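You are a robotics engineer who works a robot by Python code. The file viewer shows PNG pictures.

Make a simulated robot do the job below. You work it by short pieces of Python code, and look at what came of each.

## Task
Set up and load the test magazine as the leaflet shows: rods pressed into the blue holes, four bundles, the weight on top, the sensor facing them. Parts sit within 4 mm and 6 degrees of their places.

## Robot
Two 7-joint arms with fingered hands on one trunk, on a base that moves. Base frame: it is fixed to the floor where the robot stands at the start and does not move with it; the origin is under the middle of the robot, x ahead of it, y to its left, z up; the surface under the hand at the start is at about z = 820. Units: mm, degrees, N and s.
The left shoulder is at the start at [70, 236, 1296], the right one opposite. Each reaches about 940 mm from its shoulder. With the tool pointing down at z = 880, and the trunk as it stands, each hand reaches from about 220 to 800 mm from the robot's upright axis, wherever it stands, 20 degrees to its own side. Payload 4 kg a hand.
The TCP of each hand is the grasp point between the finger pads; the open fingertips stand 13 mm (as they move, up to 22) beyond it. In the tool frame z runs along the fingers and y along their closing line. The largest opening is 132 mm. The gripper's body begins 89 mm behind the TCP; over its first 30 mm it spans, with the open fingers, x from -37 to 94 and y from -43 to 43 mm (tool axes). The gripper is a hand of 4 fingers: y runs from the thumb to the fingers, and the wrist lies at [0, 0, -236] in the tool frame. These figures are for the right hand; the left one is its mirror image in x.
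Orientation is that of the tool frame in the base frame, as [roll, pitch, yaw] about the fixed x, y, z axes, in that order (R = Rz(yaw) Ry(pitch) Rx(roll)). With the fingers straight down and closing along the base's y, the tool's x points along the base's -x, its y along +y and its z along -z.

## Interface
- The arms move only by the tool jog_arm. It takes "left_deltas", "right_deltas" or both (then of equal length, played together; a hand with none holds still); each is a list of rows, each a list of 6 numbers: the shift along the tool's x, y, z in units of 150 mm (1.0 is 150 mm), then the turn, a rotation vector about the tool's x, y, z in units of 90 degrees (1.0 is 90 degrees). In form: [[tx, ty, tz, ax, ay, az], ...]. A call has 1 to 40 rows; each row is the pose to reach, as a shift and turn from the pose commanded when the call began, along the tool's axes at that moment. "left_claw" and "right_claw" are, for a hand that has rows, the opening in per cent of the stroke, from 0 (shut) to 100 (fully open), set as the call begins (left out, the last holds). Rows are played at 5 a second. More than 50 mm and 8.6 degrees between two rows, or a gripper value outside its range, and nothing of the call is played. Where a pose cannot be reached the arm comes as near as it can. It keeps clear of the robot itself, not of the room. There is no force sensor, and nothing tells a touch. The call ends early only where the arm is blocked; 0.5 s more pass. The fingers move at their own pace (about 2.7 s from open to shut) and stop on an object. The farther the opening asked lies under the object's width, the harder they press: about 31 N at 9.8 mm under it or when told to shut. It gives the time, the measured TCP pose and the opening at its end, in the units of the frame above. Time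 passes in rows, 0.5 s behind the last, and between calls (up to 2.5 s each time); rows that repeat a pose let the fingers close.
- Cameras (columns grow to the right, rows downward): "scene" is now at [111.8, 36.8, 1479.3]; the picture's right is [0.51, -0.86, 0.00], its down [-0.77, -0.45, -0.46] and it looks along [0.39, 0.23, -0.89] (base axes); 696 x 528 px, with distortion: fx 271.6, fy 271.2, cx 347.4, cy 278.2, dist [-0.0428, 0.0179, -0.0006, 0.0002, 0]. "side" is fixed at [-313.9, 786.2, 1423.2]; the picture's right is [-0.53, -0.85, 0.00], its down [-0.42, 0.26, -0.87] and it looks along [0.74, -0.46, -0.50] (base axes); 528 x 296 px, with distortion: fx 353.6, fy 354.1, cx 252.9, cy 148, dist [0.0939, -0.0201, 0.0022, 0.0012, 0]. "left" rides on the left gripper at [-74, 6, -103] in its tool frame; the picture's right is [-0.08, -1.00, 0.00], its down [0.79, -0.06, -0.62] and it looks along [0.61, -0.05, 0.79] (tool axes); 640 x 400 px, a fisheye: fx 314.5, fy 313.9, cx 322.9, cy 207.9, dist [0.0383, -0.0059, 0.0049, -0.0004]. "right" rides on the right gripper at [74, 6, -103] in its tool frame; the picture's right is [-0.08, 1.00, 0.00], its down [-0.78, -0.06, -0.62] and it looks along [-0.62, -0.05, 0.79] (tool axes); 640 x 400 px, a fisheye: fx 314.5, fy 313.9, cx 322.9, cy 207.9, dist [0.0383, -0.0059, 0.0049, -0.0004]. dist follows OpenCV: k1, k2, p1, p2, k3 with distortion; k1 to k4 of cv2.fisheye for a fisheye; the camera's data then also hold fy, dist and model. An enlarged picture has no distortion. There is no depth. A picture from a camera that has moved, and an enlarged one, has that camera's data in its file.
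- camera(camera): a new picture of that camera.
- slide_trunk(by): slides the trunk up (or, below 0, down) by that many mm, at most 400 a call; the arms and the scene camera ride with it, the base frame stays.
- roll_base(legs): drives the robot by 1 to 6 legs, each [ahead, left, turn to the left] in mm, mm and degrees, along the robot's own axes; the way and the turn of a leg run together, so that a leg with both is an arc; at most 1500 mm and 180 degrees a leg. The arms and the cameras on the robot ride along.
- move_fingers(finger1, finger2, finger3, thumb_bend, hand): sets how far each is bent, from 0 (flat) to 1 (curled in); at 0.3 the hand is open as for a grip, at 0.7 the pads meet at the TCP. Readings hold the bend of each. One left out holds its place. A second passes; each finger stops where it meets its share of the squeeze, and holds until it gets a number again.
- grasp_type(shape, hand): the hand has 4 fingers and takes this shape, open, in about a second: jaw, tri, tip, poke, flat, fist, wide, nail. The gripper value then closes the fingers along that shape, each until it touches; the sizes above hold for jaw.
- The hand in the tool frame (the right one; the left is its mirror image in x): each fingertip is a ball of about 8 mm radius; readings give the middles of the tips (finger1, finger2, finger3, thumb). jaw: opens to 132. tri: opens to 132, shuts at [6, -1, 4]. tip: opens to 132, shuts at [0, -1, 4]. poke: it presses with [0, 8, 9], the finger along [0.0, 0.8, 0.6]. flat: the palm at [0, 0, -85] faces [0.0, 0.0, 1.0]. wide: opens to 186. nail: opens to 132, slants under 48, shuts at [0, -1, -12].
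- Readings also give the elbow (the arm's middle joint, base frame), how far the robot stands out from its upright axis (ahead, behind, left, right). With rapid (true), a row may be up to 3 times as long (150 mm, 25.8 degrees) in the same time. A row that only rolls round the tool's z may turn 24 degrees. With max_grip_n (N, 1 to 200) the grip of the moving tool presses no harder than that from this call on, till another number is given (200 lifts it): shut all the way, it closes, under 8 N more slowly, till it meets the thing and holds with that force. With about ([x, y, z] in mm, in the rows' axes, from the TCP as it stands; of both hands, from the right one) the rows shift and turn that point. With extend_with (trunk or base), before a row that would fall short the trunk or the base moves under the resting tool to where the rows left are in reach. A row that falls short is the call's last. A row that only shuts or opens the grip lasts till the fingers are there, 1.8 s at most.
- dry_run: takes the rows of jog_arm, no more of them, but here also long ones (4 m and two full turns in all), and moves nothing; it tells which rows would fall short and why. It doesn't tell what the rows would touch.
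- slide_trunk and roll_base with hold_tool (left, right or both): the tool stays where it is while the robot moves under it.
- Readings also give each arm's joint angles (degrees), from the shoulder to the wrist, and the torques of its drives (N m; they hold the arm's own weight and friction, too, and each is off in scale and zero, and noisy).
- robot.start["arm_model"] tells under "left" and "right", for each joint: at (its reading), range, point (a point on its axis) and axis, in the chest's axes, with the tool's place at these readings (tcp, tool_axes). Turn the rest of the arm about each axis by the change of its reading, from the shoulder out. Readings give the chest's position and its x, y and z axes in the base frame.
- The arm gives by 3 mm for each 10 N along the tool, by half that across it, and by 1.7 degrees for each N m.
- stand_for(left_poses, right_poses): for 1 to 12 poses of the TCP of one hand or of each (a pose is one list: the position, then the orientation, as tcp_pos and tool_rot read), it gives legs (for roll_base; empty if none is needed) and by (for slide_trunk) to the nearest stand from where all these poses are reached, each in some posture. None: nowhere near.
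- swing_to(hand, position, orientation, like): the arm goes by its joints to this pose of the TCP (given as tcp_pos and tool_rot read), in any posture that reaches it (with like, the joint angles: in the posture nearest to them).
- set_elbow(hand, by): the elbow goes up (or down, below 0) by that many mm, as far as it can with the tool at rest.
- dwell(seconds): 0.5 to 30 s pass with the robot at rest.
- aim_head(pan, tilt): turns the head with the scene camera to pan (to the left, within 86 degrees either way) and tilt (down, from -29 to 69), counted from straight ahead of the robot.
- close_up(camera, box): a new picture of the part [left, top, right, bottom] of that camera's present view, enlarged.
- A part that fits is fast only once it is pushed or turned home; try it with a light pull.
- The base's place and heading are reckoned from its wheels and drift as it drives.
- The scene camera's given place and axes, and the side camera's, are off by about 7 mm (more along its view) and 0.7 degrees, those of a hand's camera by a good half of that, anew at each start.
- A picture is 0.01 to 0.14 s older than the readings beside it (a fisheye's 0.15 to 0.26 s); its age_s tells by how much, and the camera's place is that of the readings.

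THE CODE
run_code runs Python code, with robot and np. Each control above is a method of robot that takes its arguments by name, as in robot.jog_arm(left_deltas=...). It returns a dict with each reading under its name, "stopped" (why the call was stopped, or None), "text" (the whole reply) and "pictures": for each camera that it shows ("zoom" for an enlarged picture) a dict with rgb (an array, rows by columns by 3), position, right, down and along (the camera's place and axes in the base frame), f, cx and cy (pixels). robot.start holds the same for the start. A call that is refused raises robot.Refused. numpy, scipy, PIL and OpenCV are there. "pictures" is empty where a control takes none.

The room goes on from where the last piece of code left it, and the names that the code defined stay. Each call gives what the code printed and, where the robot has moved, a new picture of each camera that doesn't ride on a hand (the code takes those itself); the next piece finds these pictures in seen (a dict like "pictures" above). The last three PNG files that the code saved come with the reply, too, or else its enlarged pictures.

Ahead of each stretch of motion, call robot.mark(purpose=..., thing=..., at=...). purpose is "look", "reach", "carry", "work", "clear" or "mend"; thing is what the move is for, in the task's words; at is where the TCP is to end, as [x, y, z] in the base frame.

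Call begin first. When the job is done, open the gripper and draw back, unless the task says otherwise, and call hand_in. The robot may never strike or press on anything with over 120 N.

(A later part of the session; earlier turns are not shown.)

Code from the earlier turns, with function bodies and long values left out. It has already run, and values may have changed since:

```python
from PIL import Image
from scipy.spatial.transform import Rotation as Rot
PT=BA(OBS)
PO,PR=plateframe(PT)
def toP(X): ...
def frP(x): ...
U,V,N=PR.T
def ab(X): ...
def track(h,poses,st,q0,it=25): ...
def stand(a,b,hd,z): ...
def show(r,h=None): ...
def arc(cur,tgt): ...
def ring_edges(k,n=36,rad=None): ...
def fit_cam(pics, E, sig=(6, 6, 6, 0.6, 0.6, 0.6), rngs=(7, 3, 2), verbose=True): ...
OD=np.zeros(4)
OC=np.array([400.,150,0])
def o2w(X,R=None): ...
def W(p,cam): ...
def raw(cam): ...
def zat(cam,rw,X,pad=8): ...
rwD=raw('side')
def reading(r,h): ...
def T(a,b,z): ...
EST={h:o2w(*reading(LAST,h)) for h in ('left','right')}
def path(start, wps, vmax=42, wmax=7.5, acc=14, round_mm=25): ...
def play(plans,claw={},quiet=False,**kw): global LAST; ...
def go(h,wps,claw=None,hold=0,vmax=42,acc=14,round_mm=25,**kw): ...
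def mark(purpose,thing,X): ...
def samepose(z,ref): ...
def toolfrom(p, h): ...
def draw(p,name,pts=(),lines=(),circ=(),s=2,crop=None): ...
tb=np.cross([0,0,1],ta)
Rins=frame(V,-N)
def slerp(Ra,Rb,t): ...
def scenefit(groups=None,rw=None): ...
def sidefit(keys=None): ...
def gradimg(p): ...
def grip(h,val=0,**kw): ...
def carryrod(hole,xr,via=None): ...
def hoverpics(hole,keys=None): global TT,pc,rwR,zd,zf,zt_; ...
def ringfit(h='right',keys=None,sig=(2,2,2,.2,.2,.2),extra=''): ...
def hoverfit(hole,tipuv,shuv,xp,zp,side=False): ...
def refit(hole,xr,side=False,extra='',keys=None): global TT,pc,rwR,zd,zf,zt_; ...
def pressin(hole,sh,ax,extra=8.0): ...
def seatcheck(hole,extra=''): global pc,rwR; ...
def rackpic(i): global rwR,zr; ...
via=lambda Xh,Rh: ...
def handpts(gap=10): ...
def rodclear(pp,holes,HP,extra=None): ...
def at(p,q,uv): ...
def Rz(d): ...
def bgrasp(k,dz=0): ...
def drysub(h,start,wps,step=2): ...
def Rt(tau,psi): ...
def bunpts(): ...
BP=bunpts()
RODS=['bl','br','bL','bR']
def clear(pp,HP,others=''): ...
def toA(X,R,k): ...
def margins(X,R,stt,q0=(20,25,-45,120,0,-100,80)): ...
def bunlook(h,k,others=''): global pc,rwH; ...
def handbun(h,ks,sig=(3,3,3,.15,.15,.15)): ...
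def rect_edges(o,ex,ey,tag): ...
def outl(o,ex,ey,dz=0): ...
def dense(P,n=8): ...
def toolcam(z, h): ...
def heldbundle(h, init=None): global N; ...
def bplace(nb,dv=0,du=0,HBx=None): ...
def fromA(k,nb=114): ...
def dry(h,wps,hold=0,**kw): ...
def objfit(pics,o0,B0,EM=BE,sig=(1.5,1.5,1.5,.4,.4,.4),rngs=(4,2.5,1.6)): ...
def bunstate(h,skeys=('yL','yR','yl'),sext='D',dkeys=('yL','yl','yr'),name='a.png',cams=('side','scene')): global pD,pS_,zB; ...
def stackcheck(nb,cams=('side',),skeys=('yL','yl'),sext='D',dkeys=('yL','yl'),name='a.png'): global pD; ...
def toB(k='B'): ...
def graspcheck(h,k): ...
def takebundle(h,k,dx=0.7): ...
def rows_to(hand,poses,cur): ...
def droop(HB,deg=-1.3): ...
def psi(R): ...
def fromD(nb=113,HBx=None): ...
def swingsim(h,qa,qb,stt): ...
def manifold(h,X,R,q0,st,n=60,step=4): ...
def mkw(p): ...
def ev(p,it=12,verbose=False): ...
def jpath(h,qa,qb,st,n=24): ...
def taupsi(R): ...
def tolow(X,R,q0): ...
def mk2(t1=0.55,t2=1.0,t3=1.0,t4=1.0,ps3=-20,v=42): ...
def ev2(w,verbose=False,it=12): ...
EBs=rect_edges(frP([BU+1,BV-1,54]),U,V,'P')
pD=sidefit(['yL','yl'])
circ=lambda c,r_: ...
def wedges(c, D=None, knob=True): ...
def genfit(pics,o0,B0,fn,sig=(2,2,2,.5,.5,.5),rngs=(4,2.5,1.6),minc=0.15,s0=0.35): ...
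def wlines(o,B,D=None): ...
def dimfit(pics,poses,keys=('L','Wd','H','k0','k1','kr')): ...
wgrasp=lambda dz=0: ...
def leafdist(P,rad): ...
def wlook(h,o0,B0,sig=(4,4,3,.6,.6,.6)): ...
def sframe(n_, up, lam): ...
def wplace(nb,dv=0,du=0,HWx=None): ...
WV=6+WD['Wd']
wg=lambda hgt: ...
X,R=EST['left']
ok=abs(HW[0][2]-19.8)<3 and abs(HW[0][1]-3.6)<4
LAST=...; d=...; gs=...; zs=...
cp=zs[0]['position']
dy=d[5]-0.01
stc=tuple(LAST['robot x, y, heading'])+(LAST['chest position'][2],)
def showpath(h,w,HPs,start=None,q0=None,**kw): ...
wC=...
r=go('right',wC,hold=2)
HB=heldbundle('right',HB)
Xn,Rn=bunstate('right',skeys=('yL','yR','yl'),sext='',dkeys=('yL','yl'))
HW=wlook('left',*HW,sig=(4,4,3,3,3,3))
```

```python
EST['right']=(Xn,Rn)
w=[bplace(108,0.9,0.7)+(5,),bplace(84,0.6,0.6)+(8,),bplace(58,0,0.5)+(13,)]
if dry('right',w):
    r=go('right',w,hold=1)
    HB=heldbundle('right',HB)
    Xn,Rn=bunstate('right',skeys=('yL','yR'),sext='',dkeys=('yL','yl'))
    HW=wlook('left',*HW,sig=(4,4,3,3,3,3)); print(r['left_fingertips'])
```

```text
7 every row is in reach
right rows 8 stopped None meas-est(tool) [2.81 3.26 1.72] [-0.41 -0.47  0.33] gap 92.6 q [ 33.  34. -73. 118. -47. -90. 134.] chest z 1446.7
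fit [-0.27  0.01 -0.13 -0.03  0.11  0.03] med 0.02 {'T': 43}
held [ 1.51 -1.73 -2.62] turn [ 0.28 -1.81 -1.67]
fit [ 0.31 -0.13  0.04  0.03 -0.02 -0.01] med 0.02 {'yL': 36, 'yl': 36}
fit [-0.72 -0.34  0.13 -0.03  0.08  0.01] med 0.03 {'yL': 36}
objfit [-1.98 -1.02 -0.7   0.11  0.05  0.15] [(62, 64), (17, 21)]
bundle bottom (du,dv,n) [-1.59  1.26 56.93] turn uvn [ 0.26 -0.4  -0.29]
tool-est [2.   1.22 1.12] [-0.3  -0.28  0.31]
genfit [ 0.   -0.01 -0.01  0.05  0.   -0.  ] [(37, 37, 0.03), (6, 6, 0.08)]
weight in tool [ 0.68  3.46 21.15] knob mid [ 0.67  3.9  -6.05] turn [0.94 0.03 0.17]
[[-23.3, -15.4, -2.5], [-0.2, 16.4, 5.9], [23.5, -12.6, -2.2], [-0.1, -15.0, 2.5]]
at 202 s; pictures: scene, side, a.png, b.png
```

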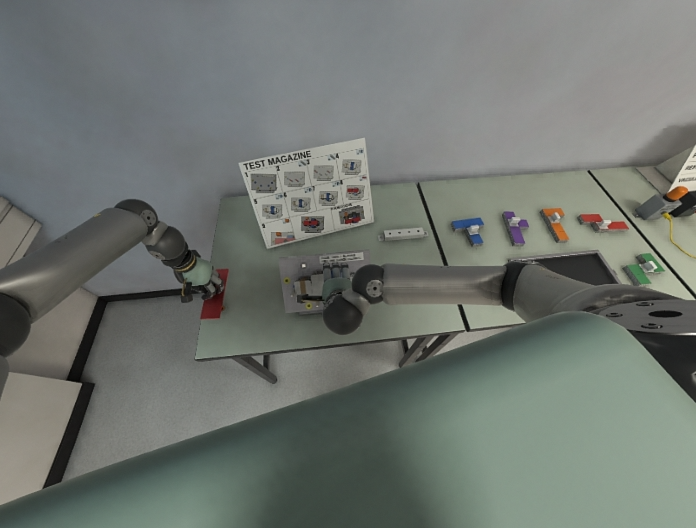

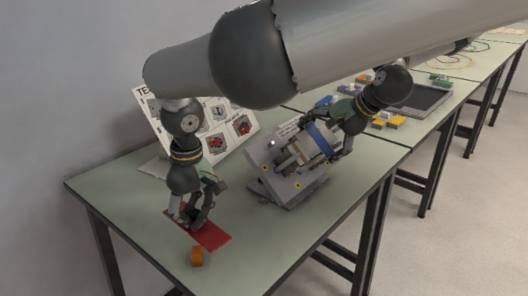

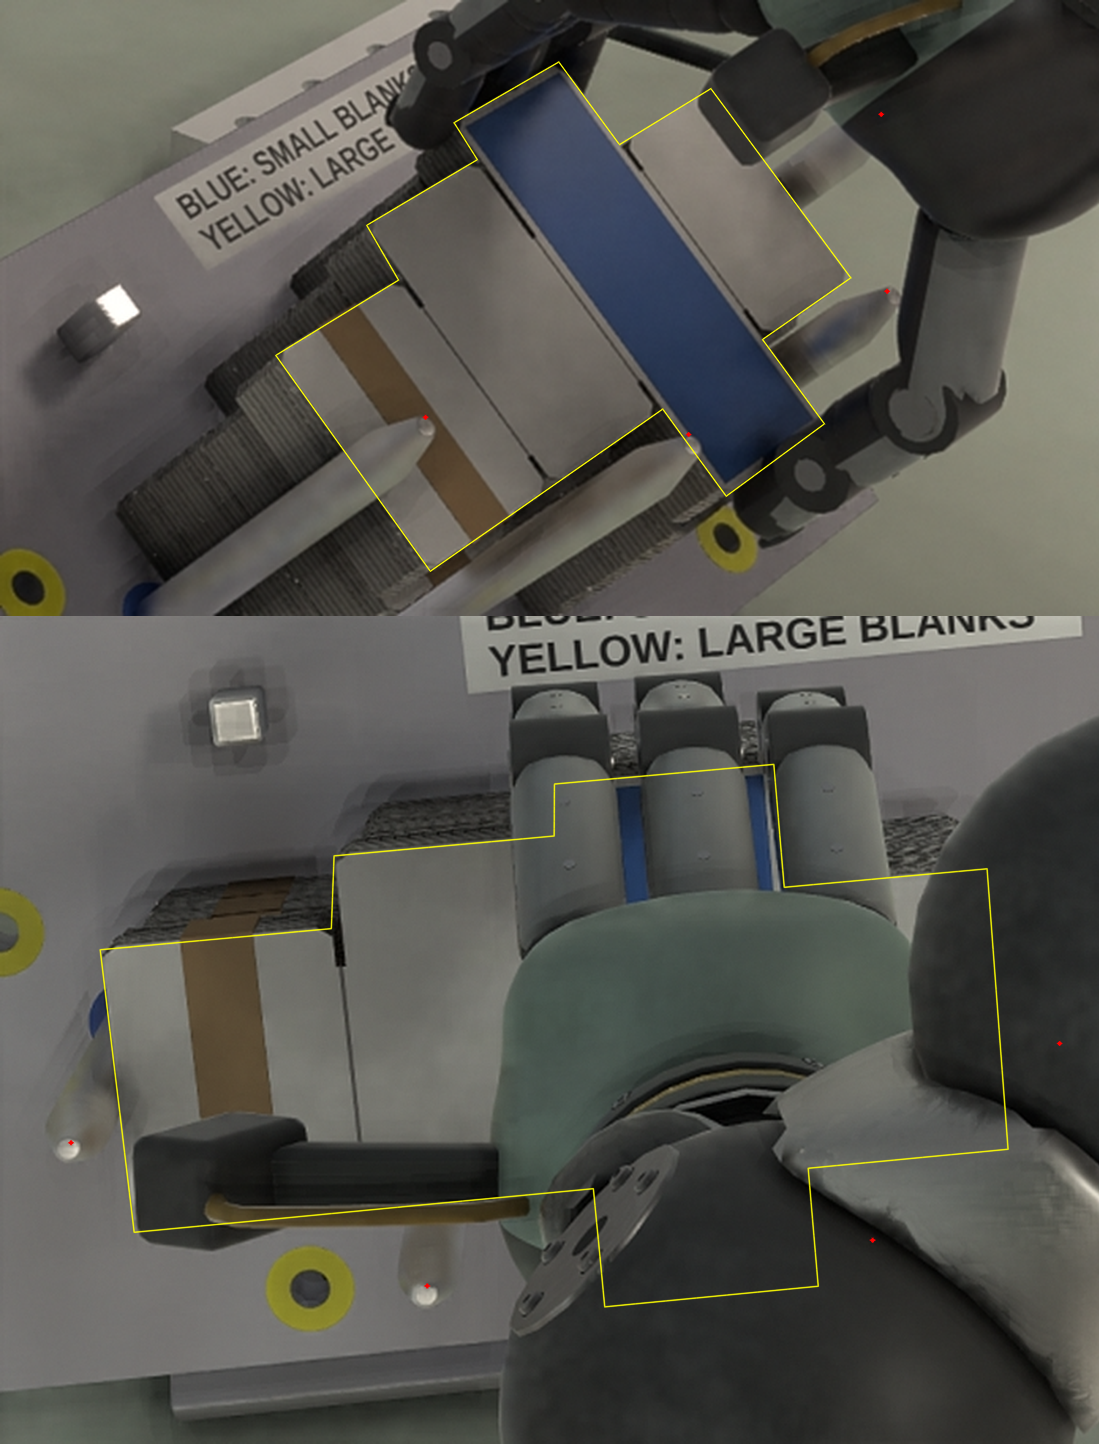

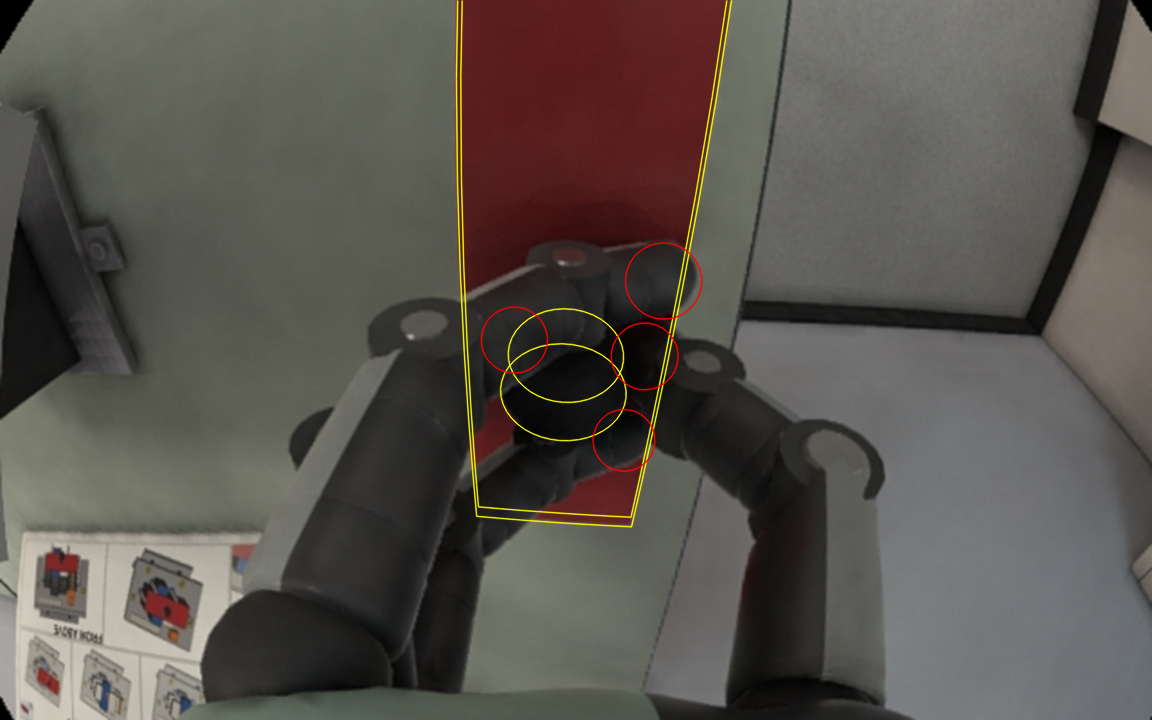

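```python
EST['right']=(Xn,Rn)
r=go('right',[bplace(53.8,-0.5,0.2)+(4,)],hold=1)
HB=heldbundle('right',HB)
Xn,Rn=bunstate('right',skeys=('yL','yl'),sext='',dkeys=('yL','yl'))
# weight's points in the tool frame for clearance checks
def wpts(HWx): 
    g=np.array([(x,y,2) for x in np.linspace(-81,81,19) for y in (-25,0,25)],float); return np.c_[HWx[0]+g@HWx[1].T,np.full(len(g),3.)]
def mkW(t1=0.5,t2=0.95,t3=1.08,t4=1.08,v=34):
    return [(EST['left'][0]+[0,0,30]-10*tb,Rt(0.1,-92),22),(frP([-300,60,65]),Rt(t1,-86),v),(frP([-250,58,125]),Rt(t2,-60),v),(frP([-195,56,152]),Rt(t3,-18),v),(frP([-115,48,156]),Rt(t4,-2),v),(frP([-40,38,152]),Rt(1.01,0),v),wplace(119,3.5),wplace(113,3)+(10,)]
pp,tr=showpath('left',mkW(),[handpts(20)*[-1,1,1,1],wpts(HW)]); print(dry('left',mkW()))
```

```text
right rows 2 stopped None meas-est(tool) [ 0.22  2.67 -0.28] [-0.27 -0.33 -0.14] gap 92.6 q [ 34.  34. -75. 118. -47. -89. 135.] chest z 1446.7
fit [ 0.   -0.01  0.   -0.01 -0.01  0.01] med 0.02 {'T': 43}
held [ 1.52 -1.73 -2.61] turn [ 0.3  -1.8  -1.68]
fit [ 0.3  -0.11  0.03  0.03 -0.02 -0.01] med 0.02 {'yL': 36, 'yl': 36}
fit [-0.6  -0.01 -0.38 -0.04  0.07  0.02] med 0.02 {'yL': 36, 'yl': 36}
objfit [-1.72 -1.69 -1.17  0.21 -0.06  0.39] [(63, 64), (18, 21)]
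bundle bottom (du,dv,n) [ 1.1  -0.57 53.94] turn uvn [0.38 0.07 0.31]
tool-est [-0.89 -0.01 -0.18] [-0.38  0.08 -0.32]
[-355.   57.    0.] [ 71.  32. -94.  66. -69.  -9.  19.] 0.0 15 178 [(188, 150, 100), (214, 178, 89)] 181
[-346.   66.   16.] [ 75.  35. -99.  75. -65. -10.  26.] 0.0 19 186 [(180, 144, 117), (205, 168, 103)] 187
[-330.   65.   34.] [  76.   40. -101.   87.  -61.  -15.   34.] 0.0 23 195 [(163, 135, 127), (188, 153, 109)] 199
[-313.   62.   52.] [  77.   44. -102.   98.  -57.  -22.   40.] 0.0 27 202 [(144, 129, 137), (170, 139, 114)] 214
[-298.   60.   68.] [  76.   47. -102.  106.  -54.  -29.   45.] 0.0 30 207 [(128, 128, 147), (153, 130, 119)] 230
[-288.   60.   80.] [  75.   49. -102.  111.  -51.  -34.   50.] 0.0 33 210 [(118, 130, 156), (139, 125, 123)] 243
[-278.   59.   91.] [  74.   51. -101.  115.  -49.  -39.   55.] 0.0 29 212 [(110, 130, 164), (125, 119, 127)] 256
[-269.   59.  103.] [  72.   52. -101.  119.  -46.  -44.   59.] 0.0 25 214 [(103, 131, 173), (109, 114, 132)] 270
[-259.   58.  114.] [  69.   53. -100.  123.  -44.  -50.   62.] 0.0 21 210 [(99, 132, 182), (93, 111, 138)] 285
[-250.   58.  124.] [ 67.  54. -99. 126. -41. -55.  65.] 0.0 18 191 [(95, 134, 191), (78, 111, 143)] 298
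[-242.   58.  129.] [ 65.  53. -97. 127. -40. -57.  70.] 0.0 17 182 [(91, 133, 194), (64, 111, 148)] 305
[-234.   57.  133.] [ 63.  53. -96. 128. -40. -59.  76.] 0.0 16 174 [(87, 133, 195), (50, 112, 152)] 311
[-226.   57.  137.] [ 61.  52. -94. 129. -40. -61.  81.] 0.0 15 166 [(83, 133, 197), (39, 115, 157)] 316
[-218.   57.  141.] [ 59.  52. -92. 129. -40. -63.  87.] 0.0 15 159 [(80, 134, 199), (30, 118, 163)] 322
[-211.   57.  144.] [ 57.  51. -90. 130. -41. -65.  92.] 0.0 14 151 [(76, 135, 200), (25, 121, 169)] 329
[-203.   56.  148.] [ 55.  50. -88. 131. -41. -68.  98.] 0.0 13 144 [(73, 138, 201), (27, 124, 175)] 335
[-192.   56.  152.] [ 51.  48. -85. 131. -44. -71. 104.] 0.0 13 136 [(68, 139, 202), (24, 127, 182)] 341
[-165.   53.  154.] [ 41.  42. -73. 130. -54. -76. 111.] 0.0 14 128 [(53, 140, 202), (26, 130, 187)] 344
[-135.   50.  155.] [ 32.  36. -66. 129. -53. -82. 110.] 0.0 15 119 [(44, 140, 200), (27, 132, 191)] 349
[-102.   46.  155.] [ 29.  30. -66. 127. -48. -86. 107.] 0.0 17 112 [(35, 140, 198), (28, 132, 193)] 355
[-69.  42. 154.] [ 28.  25. -67. 124. -44. -90. 104.] 0.0 20 108 [(42, 139, 195), (28, 131, 190)] 359
[-37.  37. 149.] [ 29.  20. -70. 121. -41. -92. 103.] 0.0 23 105 [(33, 135, 189), (22, 127, 185)] 362
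[-16.  34. 142.] [ 33.  18. -75. 118. -38. -92. 105.] 0.0 23 102 [(32, 127, 181), (15, 120, 177)] 359
[-11.  33. 134.] [ 35.  17. -78. 116. -36. -91. 106.] 0.0 24 103 [(29, 120, 175), (10, 112, 170)] 353
24 left hand would fall short: row 20, 21, 22, 23, 24 (row 20: the arm would meet the other arm; short by 16.0 mm and 2.0 degrees; the last pose is in reach with the trunk moved by -150.0 mm; with extend_with the robot looks for a place from which the rows are in reach)
False
at 203 s; pictures: scene, side, a.png
```

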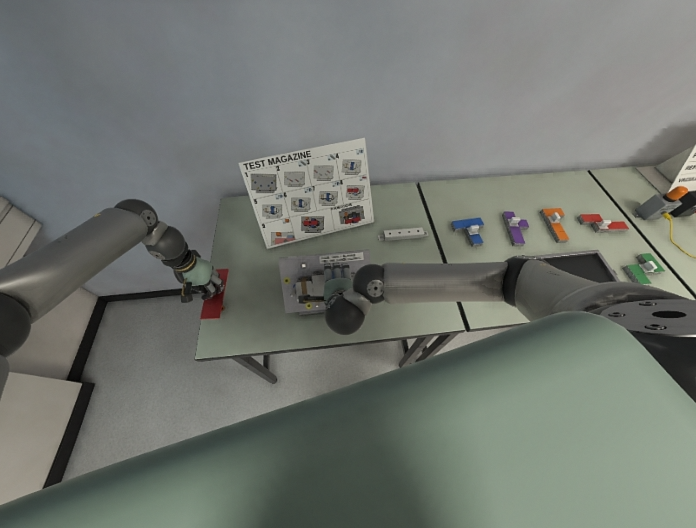

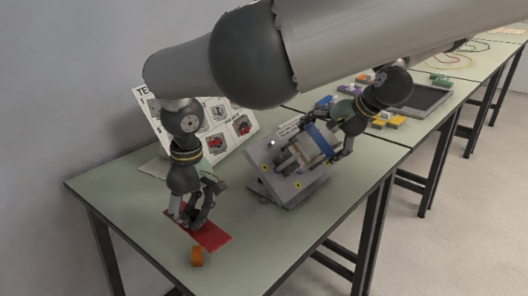

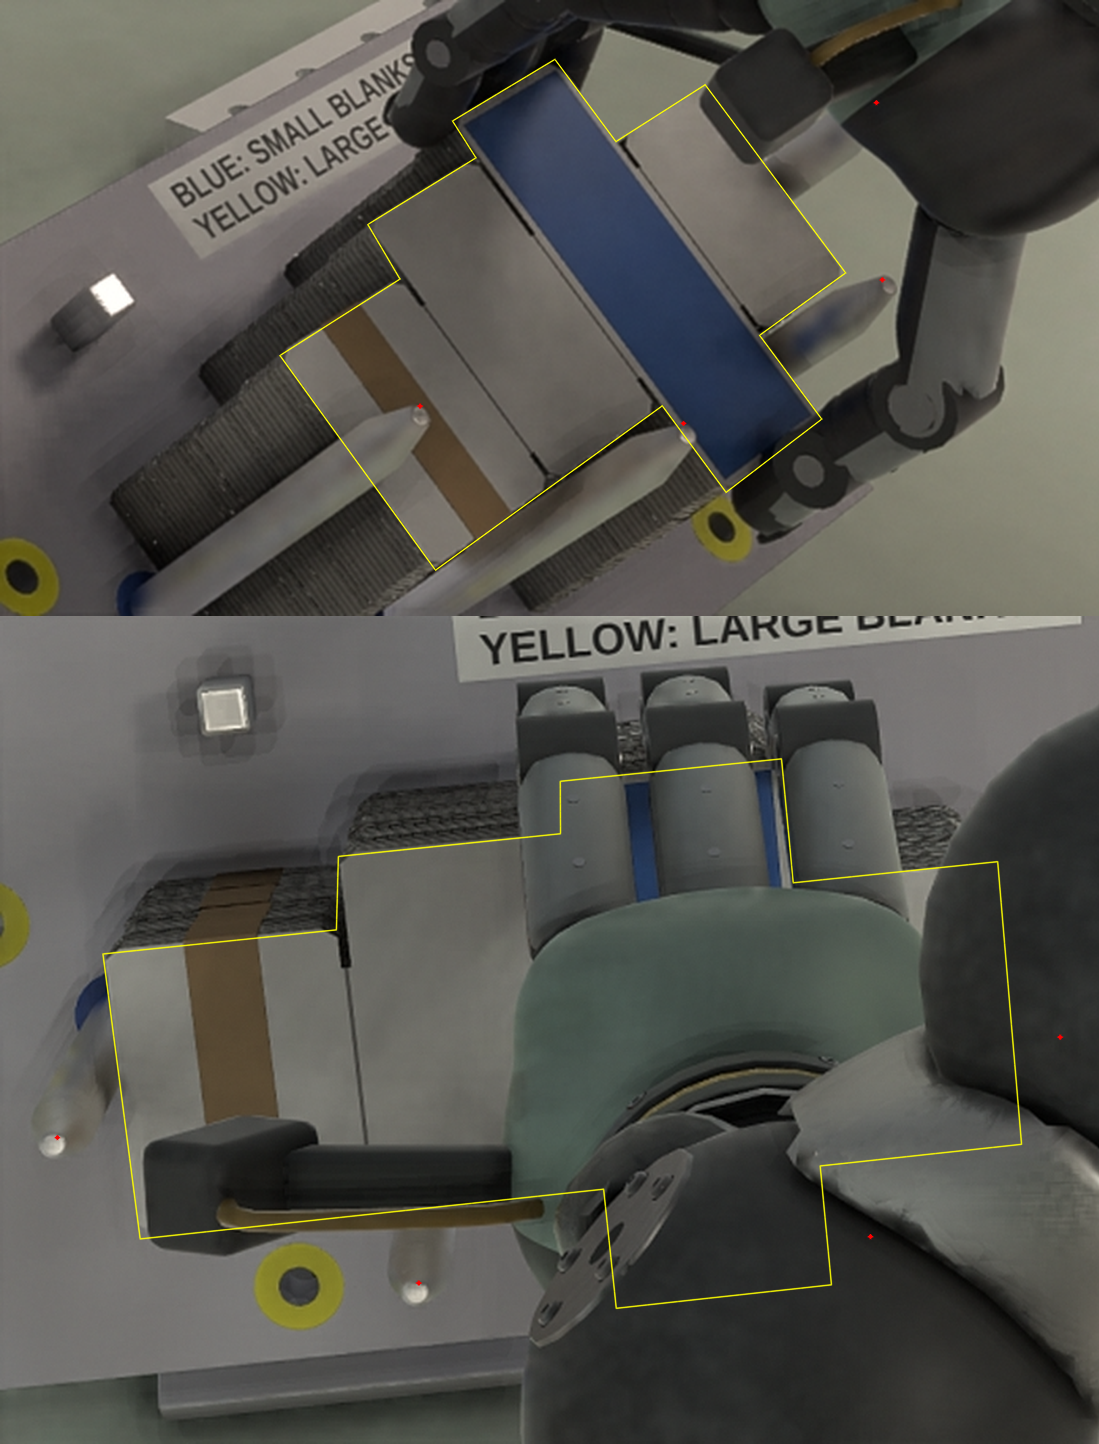

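```python
EST['right']=(Xn,slerp(EST['right'][1],Rn,0.6))
def mkW(v=34):
    return [(EST['left'][0]+[0,0,35]-8*tb,Rt(0.1,-68),22),(frP([-310,62,62]),Rt(0.45,-22),v),(frP([-255,58,122]),Rt(0.95,-3),v),(frP([-195,56,152]),Rt(1.08,0),v),(frP([-115,48,156]),Rt(1.08,0),v),(frP([-40,38,152]),Rt(1.01,0),v),wplace(119,3.5),wplace(113,3)+(10,)]
pl,tr=showpath('left',mkW(),[handpts(20)*[-1,1,1,1],wpts(HW)])
X0,R0=EST['right']; X1=X0-0.5*U
RPARK=(T(410,-135,1030),Rt(0.55,15))
wout=[(X1+N*25,R0,16),(frP([16,38,128]),Rins),(frP([65,64,143]),Rt(0.94,1)),(frP([150,112,134]),Rt(0.78,6)),RPARK]
pr,tr=showpath('right',wout,[handpts(122)],start=(X1,R0)); pr=[(X1,R0)]*4+pr
n=max(len(pl),len(pr)); pad=lambda p:p+[p[-1]]*(n-len(p))
print(len(pl),len(pr),robot.dry_run(left_deltas=rows_to('left',pad(pl),EST['left']),right_deltas=rows_to('right',pad(pr),EST['right']))['text'].split('\n')[0])
```

```text
[-358.   50.   -7.] [ 71.  30. -95.  62. -69.  -8.  19.] 0.0 15 174 [(190, 154, 91), (217, 182, 82)] 180
[-357.   54.   -3.] [ 73.  31. -99.  64. -67.  -5.  26.] 0.0 17 177 [(188, 154, 96), (214, 178, 86)] 183
[-356.   57.    1.] [  76.   31. -103.   67.  -65.   -4.   32.] 0.0 19 179 [(187, 154, 101), (209, 173, 91)] 187
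[-354.   61.    6.] [  77.   32. -106.   69.  -63.   -3.   38.] 0.0 21 181 [(185, 152, 106), (203, 167, 96)] 191
[-353.   64.   10.] [  79.   32. -108.   71.  -62.   -2.   44.] 0.0 22 183 [(184, 150, 112), (196, 161, 101)] 195
[-352.   68.   14.] [  80.   33. -109.   73.  -61.   -2.   49.] 0.0 23 184 [(184, 149, 117), (189, 156, 105)] 200
[-350.   70.   18.] [  81.   33. -110.   75.  -61.   -3.   54.] 0.0 23 186 [(183, 148, 122), (182, 150, 109)] 205
[-346.   70.   23.] [  82.   35. -110.   79.  -59.   -4.   61.] 0.0 25 189 [(180, 145, 125), (171, 140, 111)] 212
[-340.   68.   29.] [  82.   37. -109.   83.  -58.   -7.   68.] 0.0 26 193 [(176, 142, 128), (160, 130, 112)] 220
[-335.   67.   34.] [  82.   39. -109.   86.  -57.   -9.   75.] 0.0 27 196 [(168, 139, 131), (150, 121, 114)] 229
[-330.   66.   40.] [  81.   41. -108.   90.  -56.  -12.   81.] 0.0 28 198 [(159, 138, 134), (140, 113, 117)] 238
[-325.   65.   46.] [  81.   42. -108.   93.  -55.  -15.   88.] 0.0 29 201 [(152, 137, 137), (131, 105, 119)] 247
[-320.   64.   51.] [  80.   43. -107.   96.  -55.  -18.   95.] 0.0 29 203 [(144, 136, 140), (124, 98, 122)] 255
[-315.   63.   57.] [  80.   44. -106.   99.  -55.  -21.  102.] 0.0 29 204 [(138, 135, 143), (118, 93, 126)] 261
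[-308.   62.   64.] [  79.   46. -106.  103.  -54.  -25.  108.] 0.0 30 206 [(132, 134, 147), (111, 88, 130)] 267
[-296.   61.   77.] [  78.   48. -105.  109.  -51.  -31.  113.] 0.0 33 210 [(127, 132, 155), (101, 85, 139)] 276
[-284.   60.   90.] [  76.   51. -104.  114.  -48.  -37.  117.] 0.0 30 213 [(124, 131, 163), (91, 86, 148)] 287
[-272.   59.  103.] [  73.   52. -103.  119.  -45.  -44.  119.] 0.0 25 215 [(124, 131, 171), (80, 90, 159)] 298
[-260.   58.  116.] [  70.   54. -102.  124.  -40.  -51.  120.] 0.0 20 205 [(123, 134, 180), (69, 98, 170)] 311
[-234.   57.  133.] [  67.   52. -100.  128.  -39.  -60.  123.] 0.0 16 173 [(102, 134, 190), (43, 110, 183)] 327
[-203.   56.  147.] [ 64.  48. -97. 131. -43. -67. 129.] 0.0 13 145 [(81, 138, 199), (25, 125, 195)] 342
[-170.   54.  153.] [ 52.  41. -83. 130. -60. -74. 138.] 0.0 14 129 [(61, 140, 201), (25, 130, 198)] 348
[-137.   50.  155.] [ 32.  34. -63. 128. -65. -82. 126.] 0.0 16 120 [(44, 140, 200), (26, 132, 197)] 351
[-103.   46.  155.] [ 28.  29. -63. 127. -56. -86. 114.] 0.0 17 113 [(35, 140, 198), (28, 132, 195)] 355
[-70.  42. 154.] [ 27.  24. -64. 124. -50. -90. 108.] 0.0 20 108 [(42, 139, 195), (28, 131, 191)] 359
[-37.  37. 150.] [ 28.  19. -68. 121. -45. -92. 106.] 0.0 23 104 [(33, 135, 189), (22, 127, 185)] 362
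[-16.  34. 142.] [ 32.  17. -74. 117. -41. -92. 107.] 0.0 23 100 [(32, 127, 181), (15, 120, 177)] 359
[-11.  33. 134.] [ 34.  17. -77. 116. -39. -91. 108.] 0.0 24 102 [(29, 120, 175), (10, 112, 170)] 353
[15. 35. 82.] [ 33.  35. -74. 120. -43. -89. 130.] 0.0 24 158 [(29, 67, 103)] 312
[15. 36. 97.] [ 29.  35. -70. 122. -41. -91. 124.] 0.0 22 144 [(29, 82, 115)] 326
[ 18.  39. 119.] [ 22.  34. -63. 126. -37. -96. 115.] 0.0 18 124 [(26, 105, 135)] 345
[ 44.  53. 137.] [ 14.  36. -52. 132. -32. -97. 100.] 0.0 12 113 [(23, 121, 159)] 359
[ 79.  72. 141.] [  3.  35. -38. 136. -23. -94.  80.] 0.0 8 117 [(37, 124, 177)] 361
[113.  91. 138.] [ -8.  27. -21. 137. -15. -93.  53.] 0.0 7 128 [(42, 121, 190)] 354
[148. 109. 132.] [-12.  15.  -8. 137.  -7. -94.  27.] 0.0 7 99 [(69, 118, 200)] 346
[184. 116. 116.] [-11.   7.   0. 134.   0. -95.   5.] 0.0 10 74 [(101, 107, 195)] 332
[219. 120.  98.] [ -8.   2.   7. 130.   8. -96. -13.] 0.0 14 61 [(135, 105, 186)] 317
[250. 124.  81.] [ -5.   1.  12. 125.  14. -97. -27.] 0.0 18 57 [(143, 113, 179)] 304
[271. 127.  71.] [ -2.   1.  14. 122.  19. -98. -35.] 0.0 17 60 [(153, 123, 174)] 295
[280. 128.  66.] [ -1.   2.  14. 120.  22. -99. -39.] 0.0 16 63 [(158, 129, 171)] 291
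28 16 every row is in reach
at 203 s; pictures: scene, side
```

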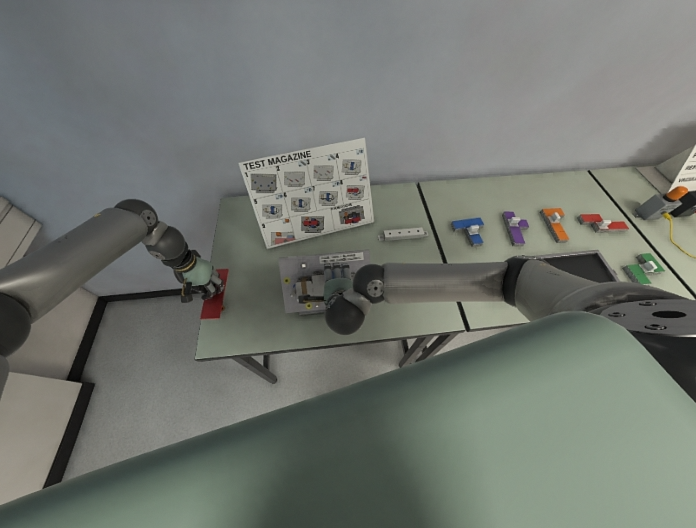

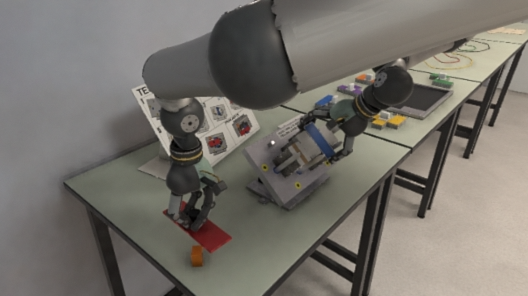

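```python
mark('carry','weight',wplace(72)[0])
r=play({'left':pl+pl[-1:]*2,'right':pr},{'right':92})
print(r['left_fingertips'])
HW=wlook('left',*HW,sig=(4,4,3,3,3,3))
def wstate(skeys=('yL','yR'),dkeys=('yL','yl'),cams=('side','scene'),name='a.png'):
    global pD
    X,R=toolfrom(W(raw('left'),'left'),'left'); X2,R2=o2w(*reading(LAST,'left')); X=(X+X2)/2; R=slerp(R,R2,0.5); o0,B0=X+R@HW[0],R@HW[1]
    ol=np.vstack(wlines(o0,B0)); zB=[]
    if 'side' in cams: pD=sidefit(list(dkeys)); zB.append(samepose(zat('side',rwD,ol,6),pD))
    if 'scene' in cams:
        rwS,pS=scenefit([sum([ring_edges(k) for k in skeys],[])]); zB.append(samepose(zat('scene',rwS,ol,12),pS[0]))
    print('prior',toP(o0)-[-12,WV,0])
    o,B=genfit(zB,o0,B0,lambda c:wedges(c,knob=False),sig=(2,2,2,.5,.5,.5),rngs=(5,2.5,1.6),minc=0.12)
    print('weight underside (du,dv,n)',toP(o)-[-12,WV,0],'turn uvn',np.degrees(Rot.from_matrix(PR.T@B@np.diag([-1.,-1,1])).as_rotvec()))
    ims=[draw(p,None,lines=wlines(o,B),pts=[[PT[k]+104.3*N for k in RODS]],s=1100/p['rgb'].shape[1]) for p in zB]
    Image.fromarray(np.vstack([i[:,:1099] for i in ims])).save(name)
    Rn=B@HW[1].T; Xn=o-Rn@HW[0]; E=EST['left']; print('tool-est',E[1].T@(Xn-E[0]),np.degrees(Rot.from_matrix(E[1].T@Rn).as_rotvec())); return Xn,Rn
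Xn,Rn=wstate()
```

```text
left rows 30 stopped None meas-est(tool) [-1.22 -5.22 -0.05] [ 0.1  -0.06 -0.01] gap 1.8 q [ 34.  17. -77. 117. -43. -92. 112.] chest z 1445.8
right rows 30 stopped None meas-est(tool) [-0.57  0.9   1.91] [0.25 0.08 0.  ] gap 121.9 q [  2. -10.  30. 122. -16. -99. -20.] chest z 1445.8
[[-23.3, -15.4, -2.5], [-0.5, 16.4, 6.1], [23.5, -12.6, -2.2], [-0.6, -15.5, 3.9]]
genfit [-0.13  0.81  0.05 -0.42  0.26 -0.02] [(37, 37, 0.06), (6, 6, 0.08)]
weight in tool [ 0.55  2.64 21.09] knob mid [ 0.66  2.89 -6.11] turn [ 0.52 -0.23  0.19]
fit [ 0.5  -0.32 -0.13  0.03 -0.02 -0.01] med 0.03 {'yL': 36, 'yl': 36}
fit [-0.7  -0.17  0.3  -0.04  0.09  0.01] med 0.06 {'yL': 36, 'yR': 36}
prior [  2.24  -3.04 112.53]
genfit [ 0.23  1.17  0.87 -0.05 -0.06  0.07] [(37, 38, 0.09), (45, 46, 0.15)]
weight underside (du,dv,n) [  2.01  -4.21 113.39] turn uvn [ 0.36 -0.26  0.07]
tool-est [-1.86 -6.37 -0.45] [ 0.07 -0.   -0.09]
at 209 s; pictures: scene, side, b.png, a.png
```

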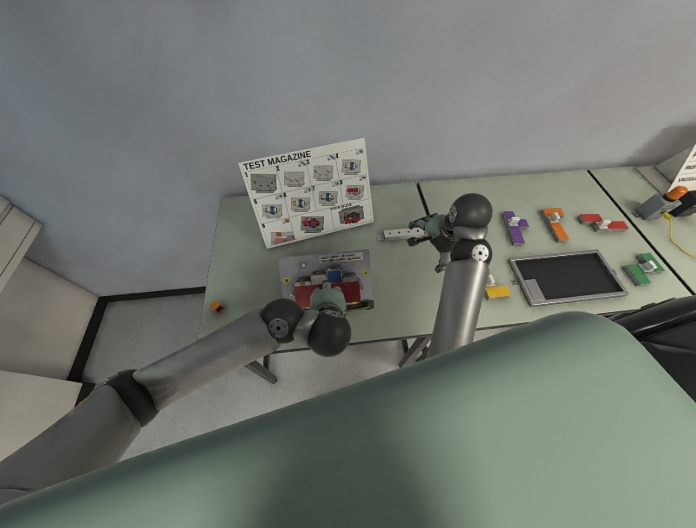

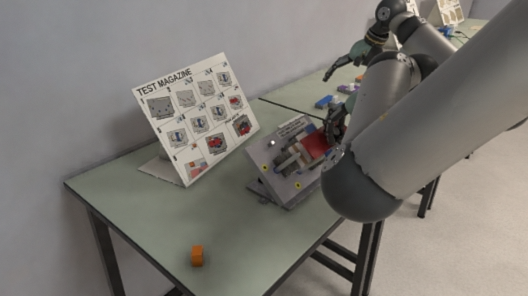

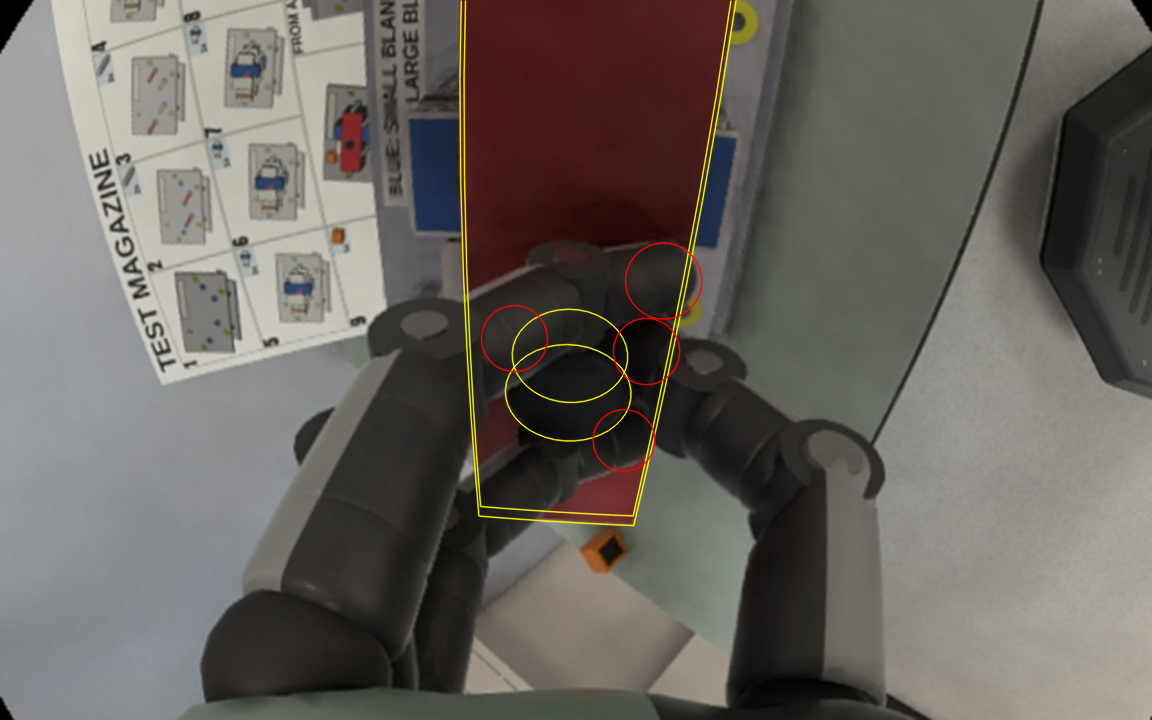

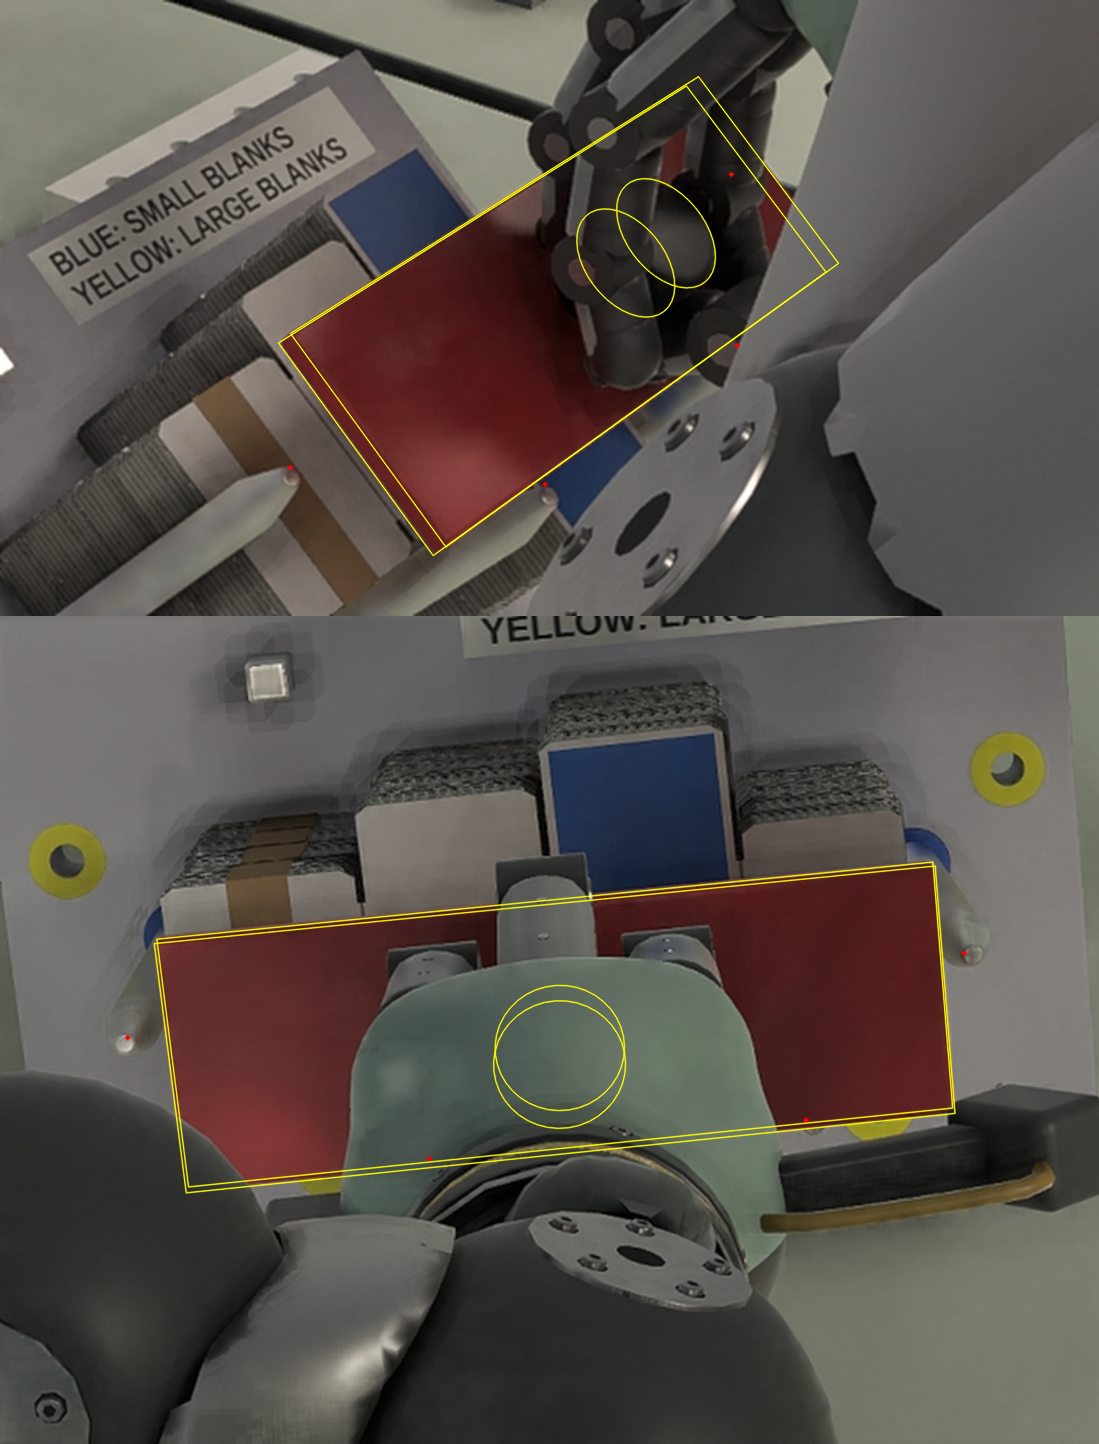

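```python
EST['left']=(Xn,Rn)
w=[wplace(110,0.8,0)+(5,),wplace(104,1.0,-0.2)+(5,),wplace(88,0.5,-0.4)+(8,),wplace(75.5,-0.3,-0.6)+(8,)]
if dry('left',w):
    r=go('left',w,hold=1)
    HW=wlook('left',*HW,sig=(2,2,2,2,2,2))
    Xn,Rn=wstate()
```

```text
7 every row is in reach
left rows 8 stopped None meas-est(tool) [1.65 6.   0.37] [-0.23 -0.07  0.48] gap 1.8 q [ 40.  17. -82. 110. -41. -85. 115.] chest z 1445.8
genfit [-0.01 -0.03  0.   -0.01  0.05 -0.01] [(36, 36, 0.09), (6, 6, 0.08)]
weight in tool [ 0.54  2.67 21.09] knob mid [ 0.67  2.91 -6.11] turn [ 0.51 -0.28  0.2 ]
fit [ 0.49 -0.3  -0.13  0.03 -0.02 -0.  ] med 0.04 {'yL': 36, 'yl': 36}
fit [-0.69 -0.22  0.38 -0.04  0.09  0.  ] med 0.06 {'yL': 36, 'yR': 36}
prior [-1.73  5.6  75.28]
genfit [ 0.78  1.81  0.57  0.12 -0.58  0.02] [(13, 17, 0.11), (36, 37, 0.08)]
weight underside (du,dv,n) [-2.53  3.79 75.84] turn uvn [ 0.06  0.53 -0.4 ]
tool-est [ 1.73  4.05 -0.29] [-0.06  0.58  0.4 ]
at 211 s; pictures: scene, side, b.png, a.png
```

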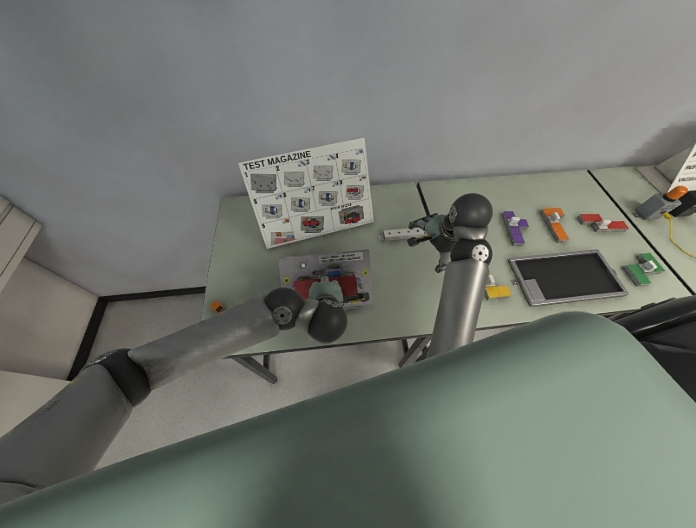

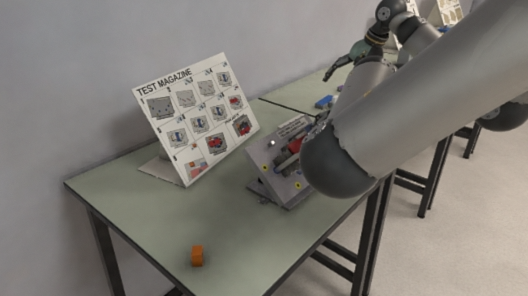

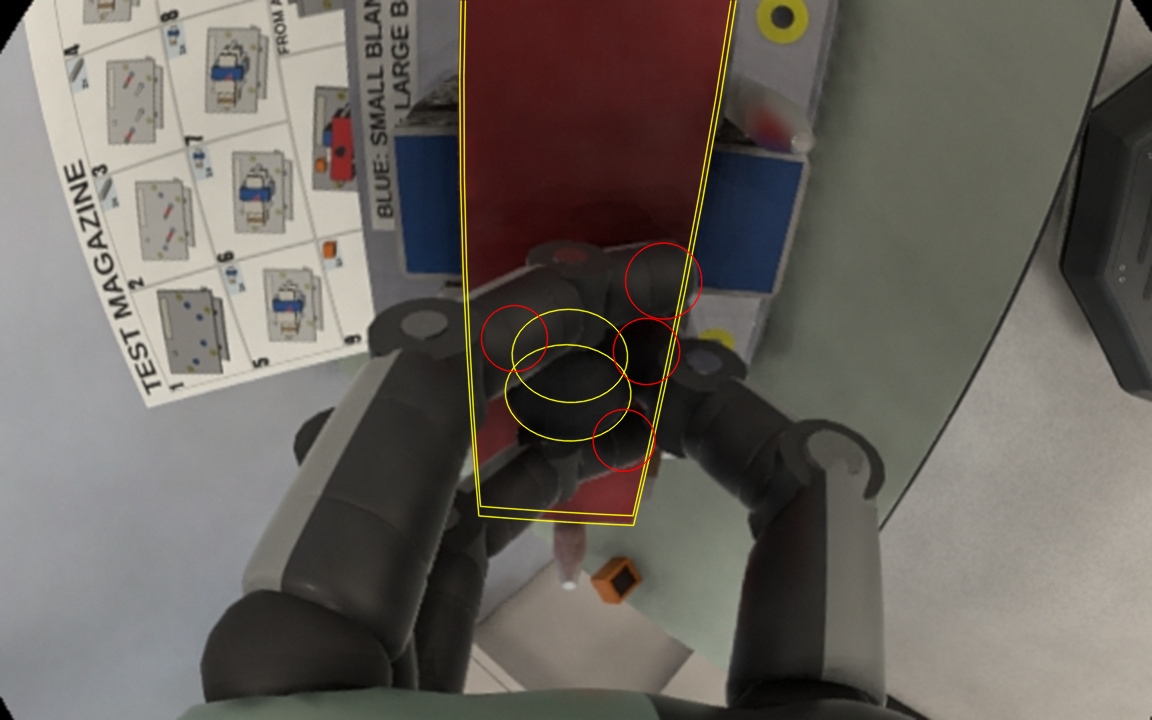

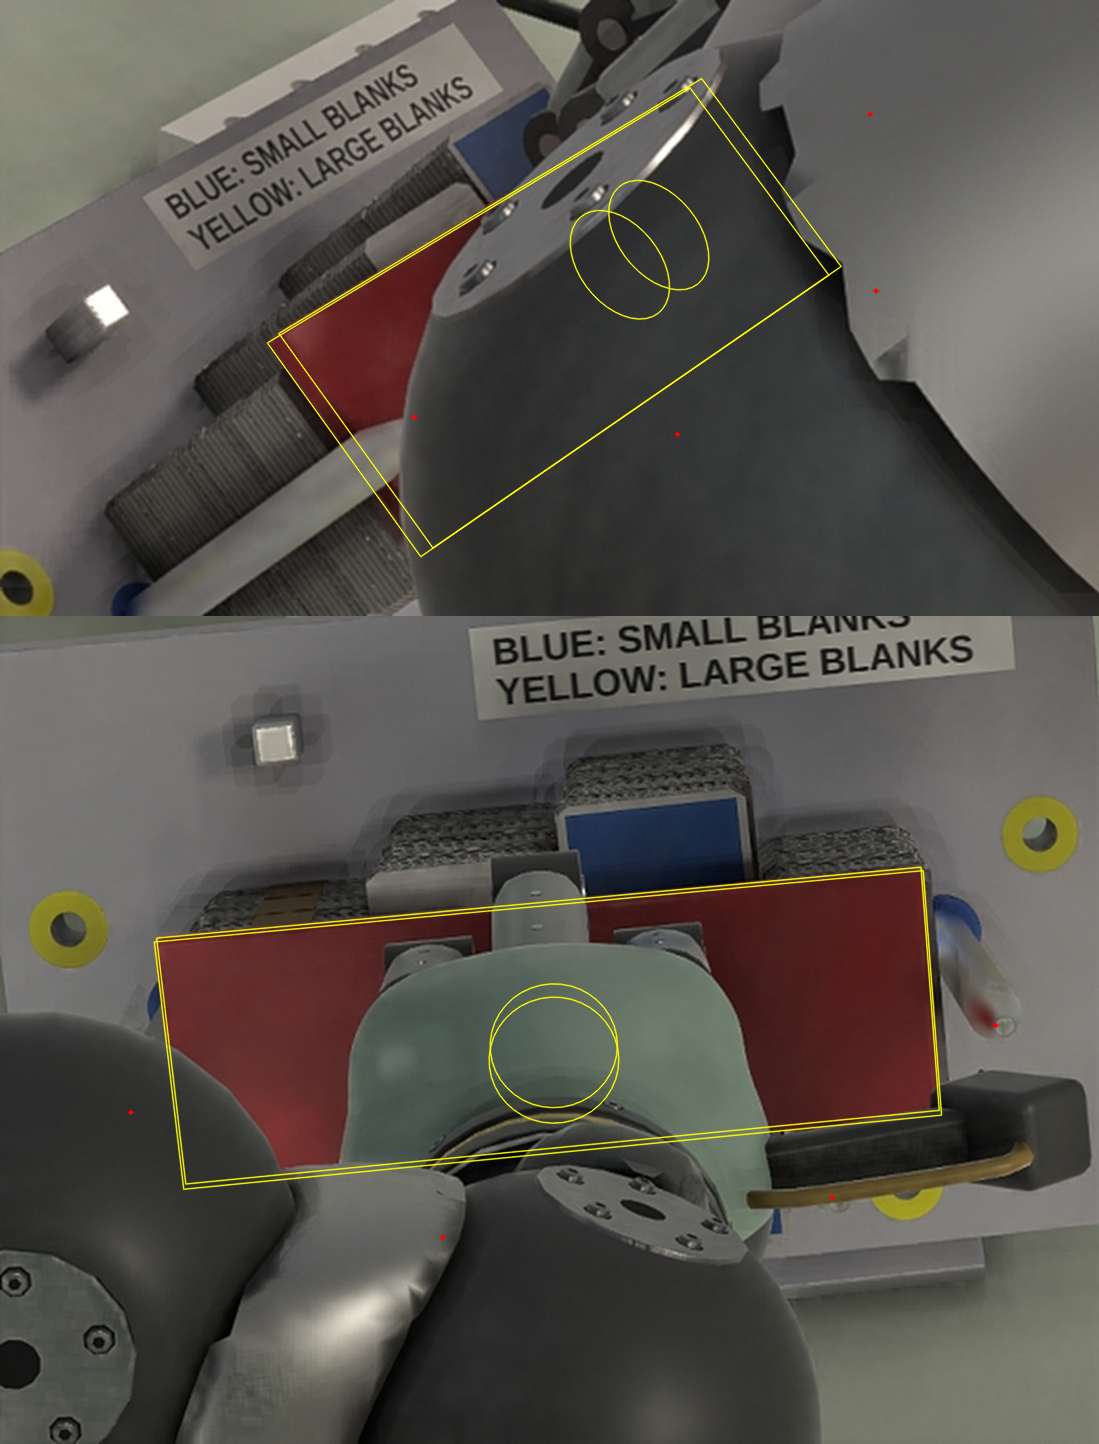

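```python
EST['left']=(Xn,slerp(EST['left'][1],Rn,0.6))
r=go('left',[wplace(73.6,0.6,-0.4)+(4,),wplace(72.0,0.3,-0.3)+(3,)],hold=2)
HW=wlook('left',*HW,sig=(2,2,2,2,2,2))
Xn,Rn=wstate()
```

```text
left rows 4 stopped None meas-est(tool) [-0.27  1.32  2.91] [-0.23 -0.51  0.02] gap 1.6 q [ 42.  17. -84. 110. -40. -84. 116.] chest z 1445.9
genfit [-0.05 -0.    0.09 -0.01 -0.38 -0.02] [(37, 37, 0.1), (6, 6, 0.07)]
weight in tool [ 0.49  2.68 21.  ] knob mid [ 0.45  2.92 -6.2 ] turn [0.51 0.1  0.22]
fit [ 0.48 -0.3  -0.12  0.03 -0.02 -0.01] med 0.04 {'yL': 36, 'yl': 36}
fit [-0.7  -0.15  0.35 -0.04  0.09 -0.  ] med 0.06 {'yL': 36, 'yR': 36}
prior [ 1.18  0.85 70.87]
genfit [ 0.82  0.83  1.46 -0.04 -0.26 -0.07] [(8, 9, 0.11), (36, 37, 0.06)]
weight underside (du,dv,n) [ 0.36  0.01 72.33] turn uvn [ 0.18  0.18 -0.14]
tool-est [-0.54 -0.36 -0.24] [-0.18 -0.2   0.12]
at 212 s; pictures: scene, side, b.png, a.png
```

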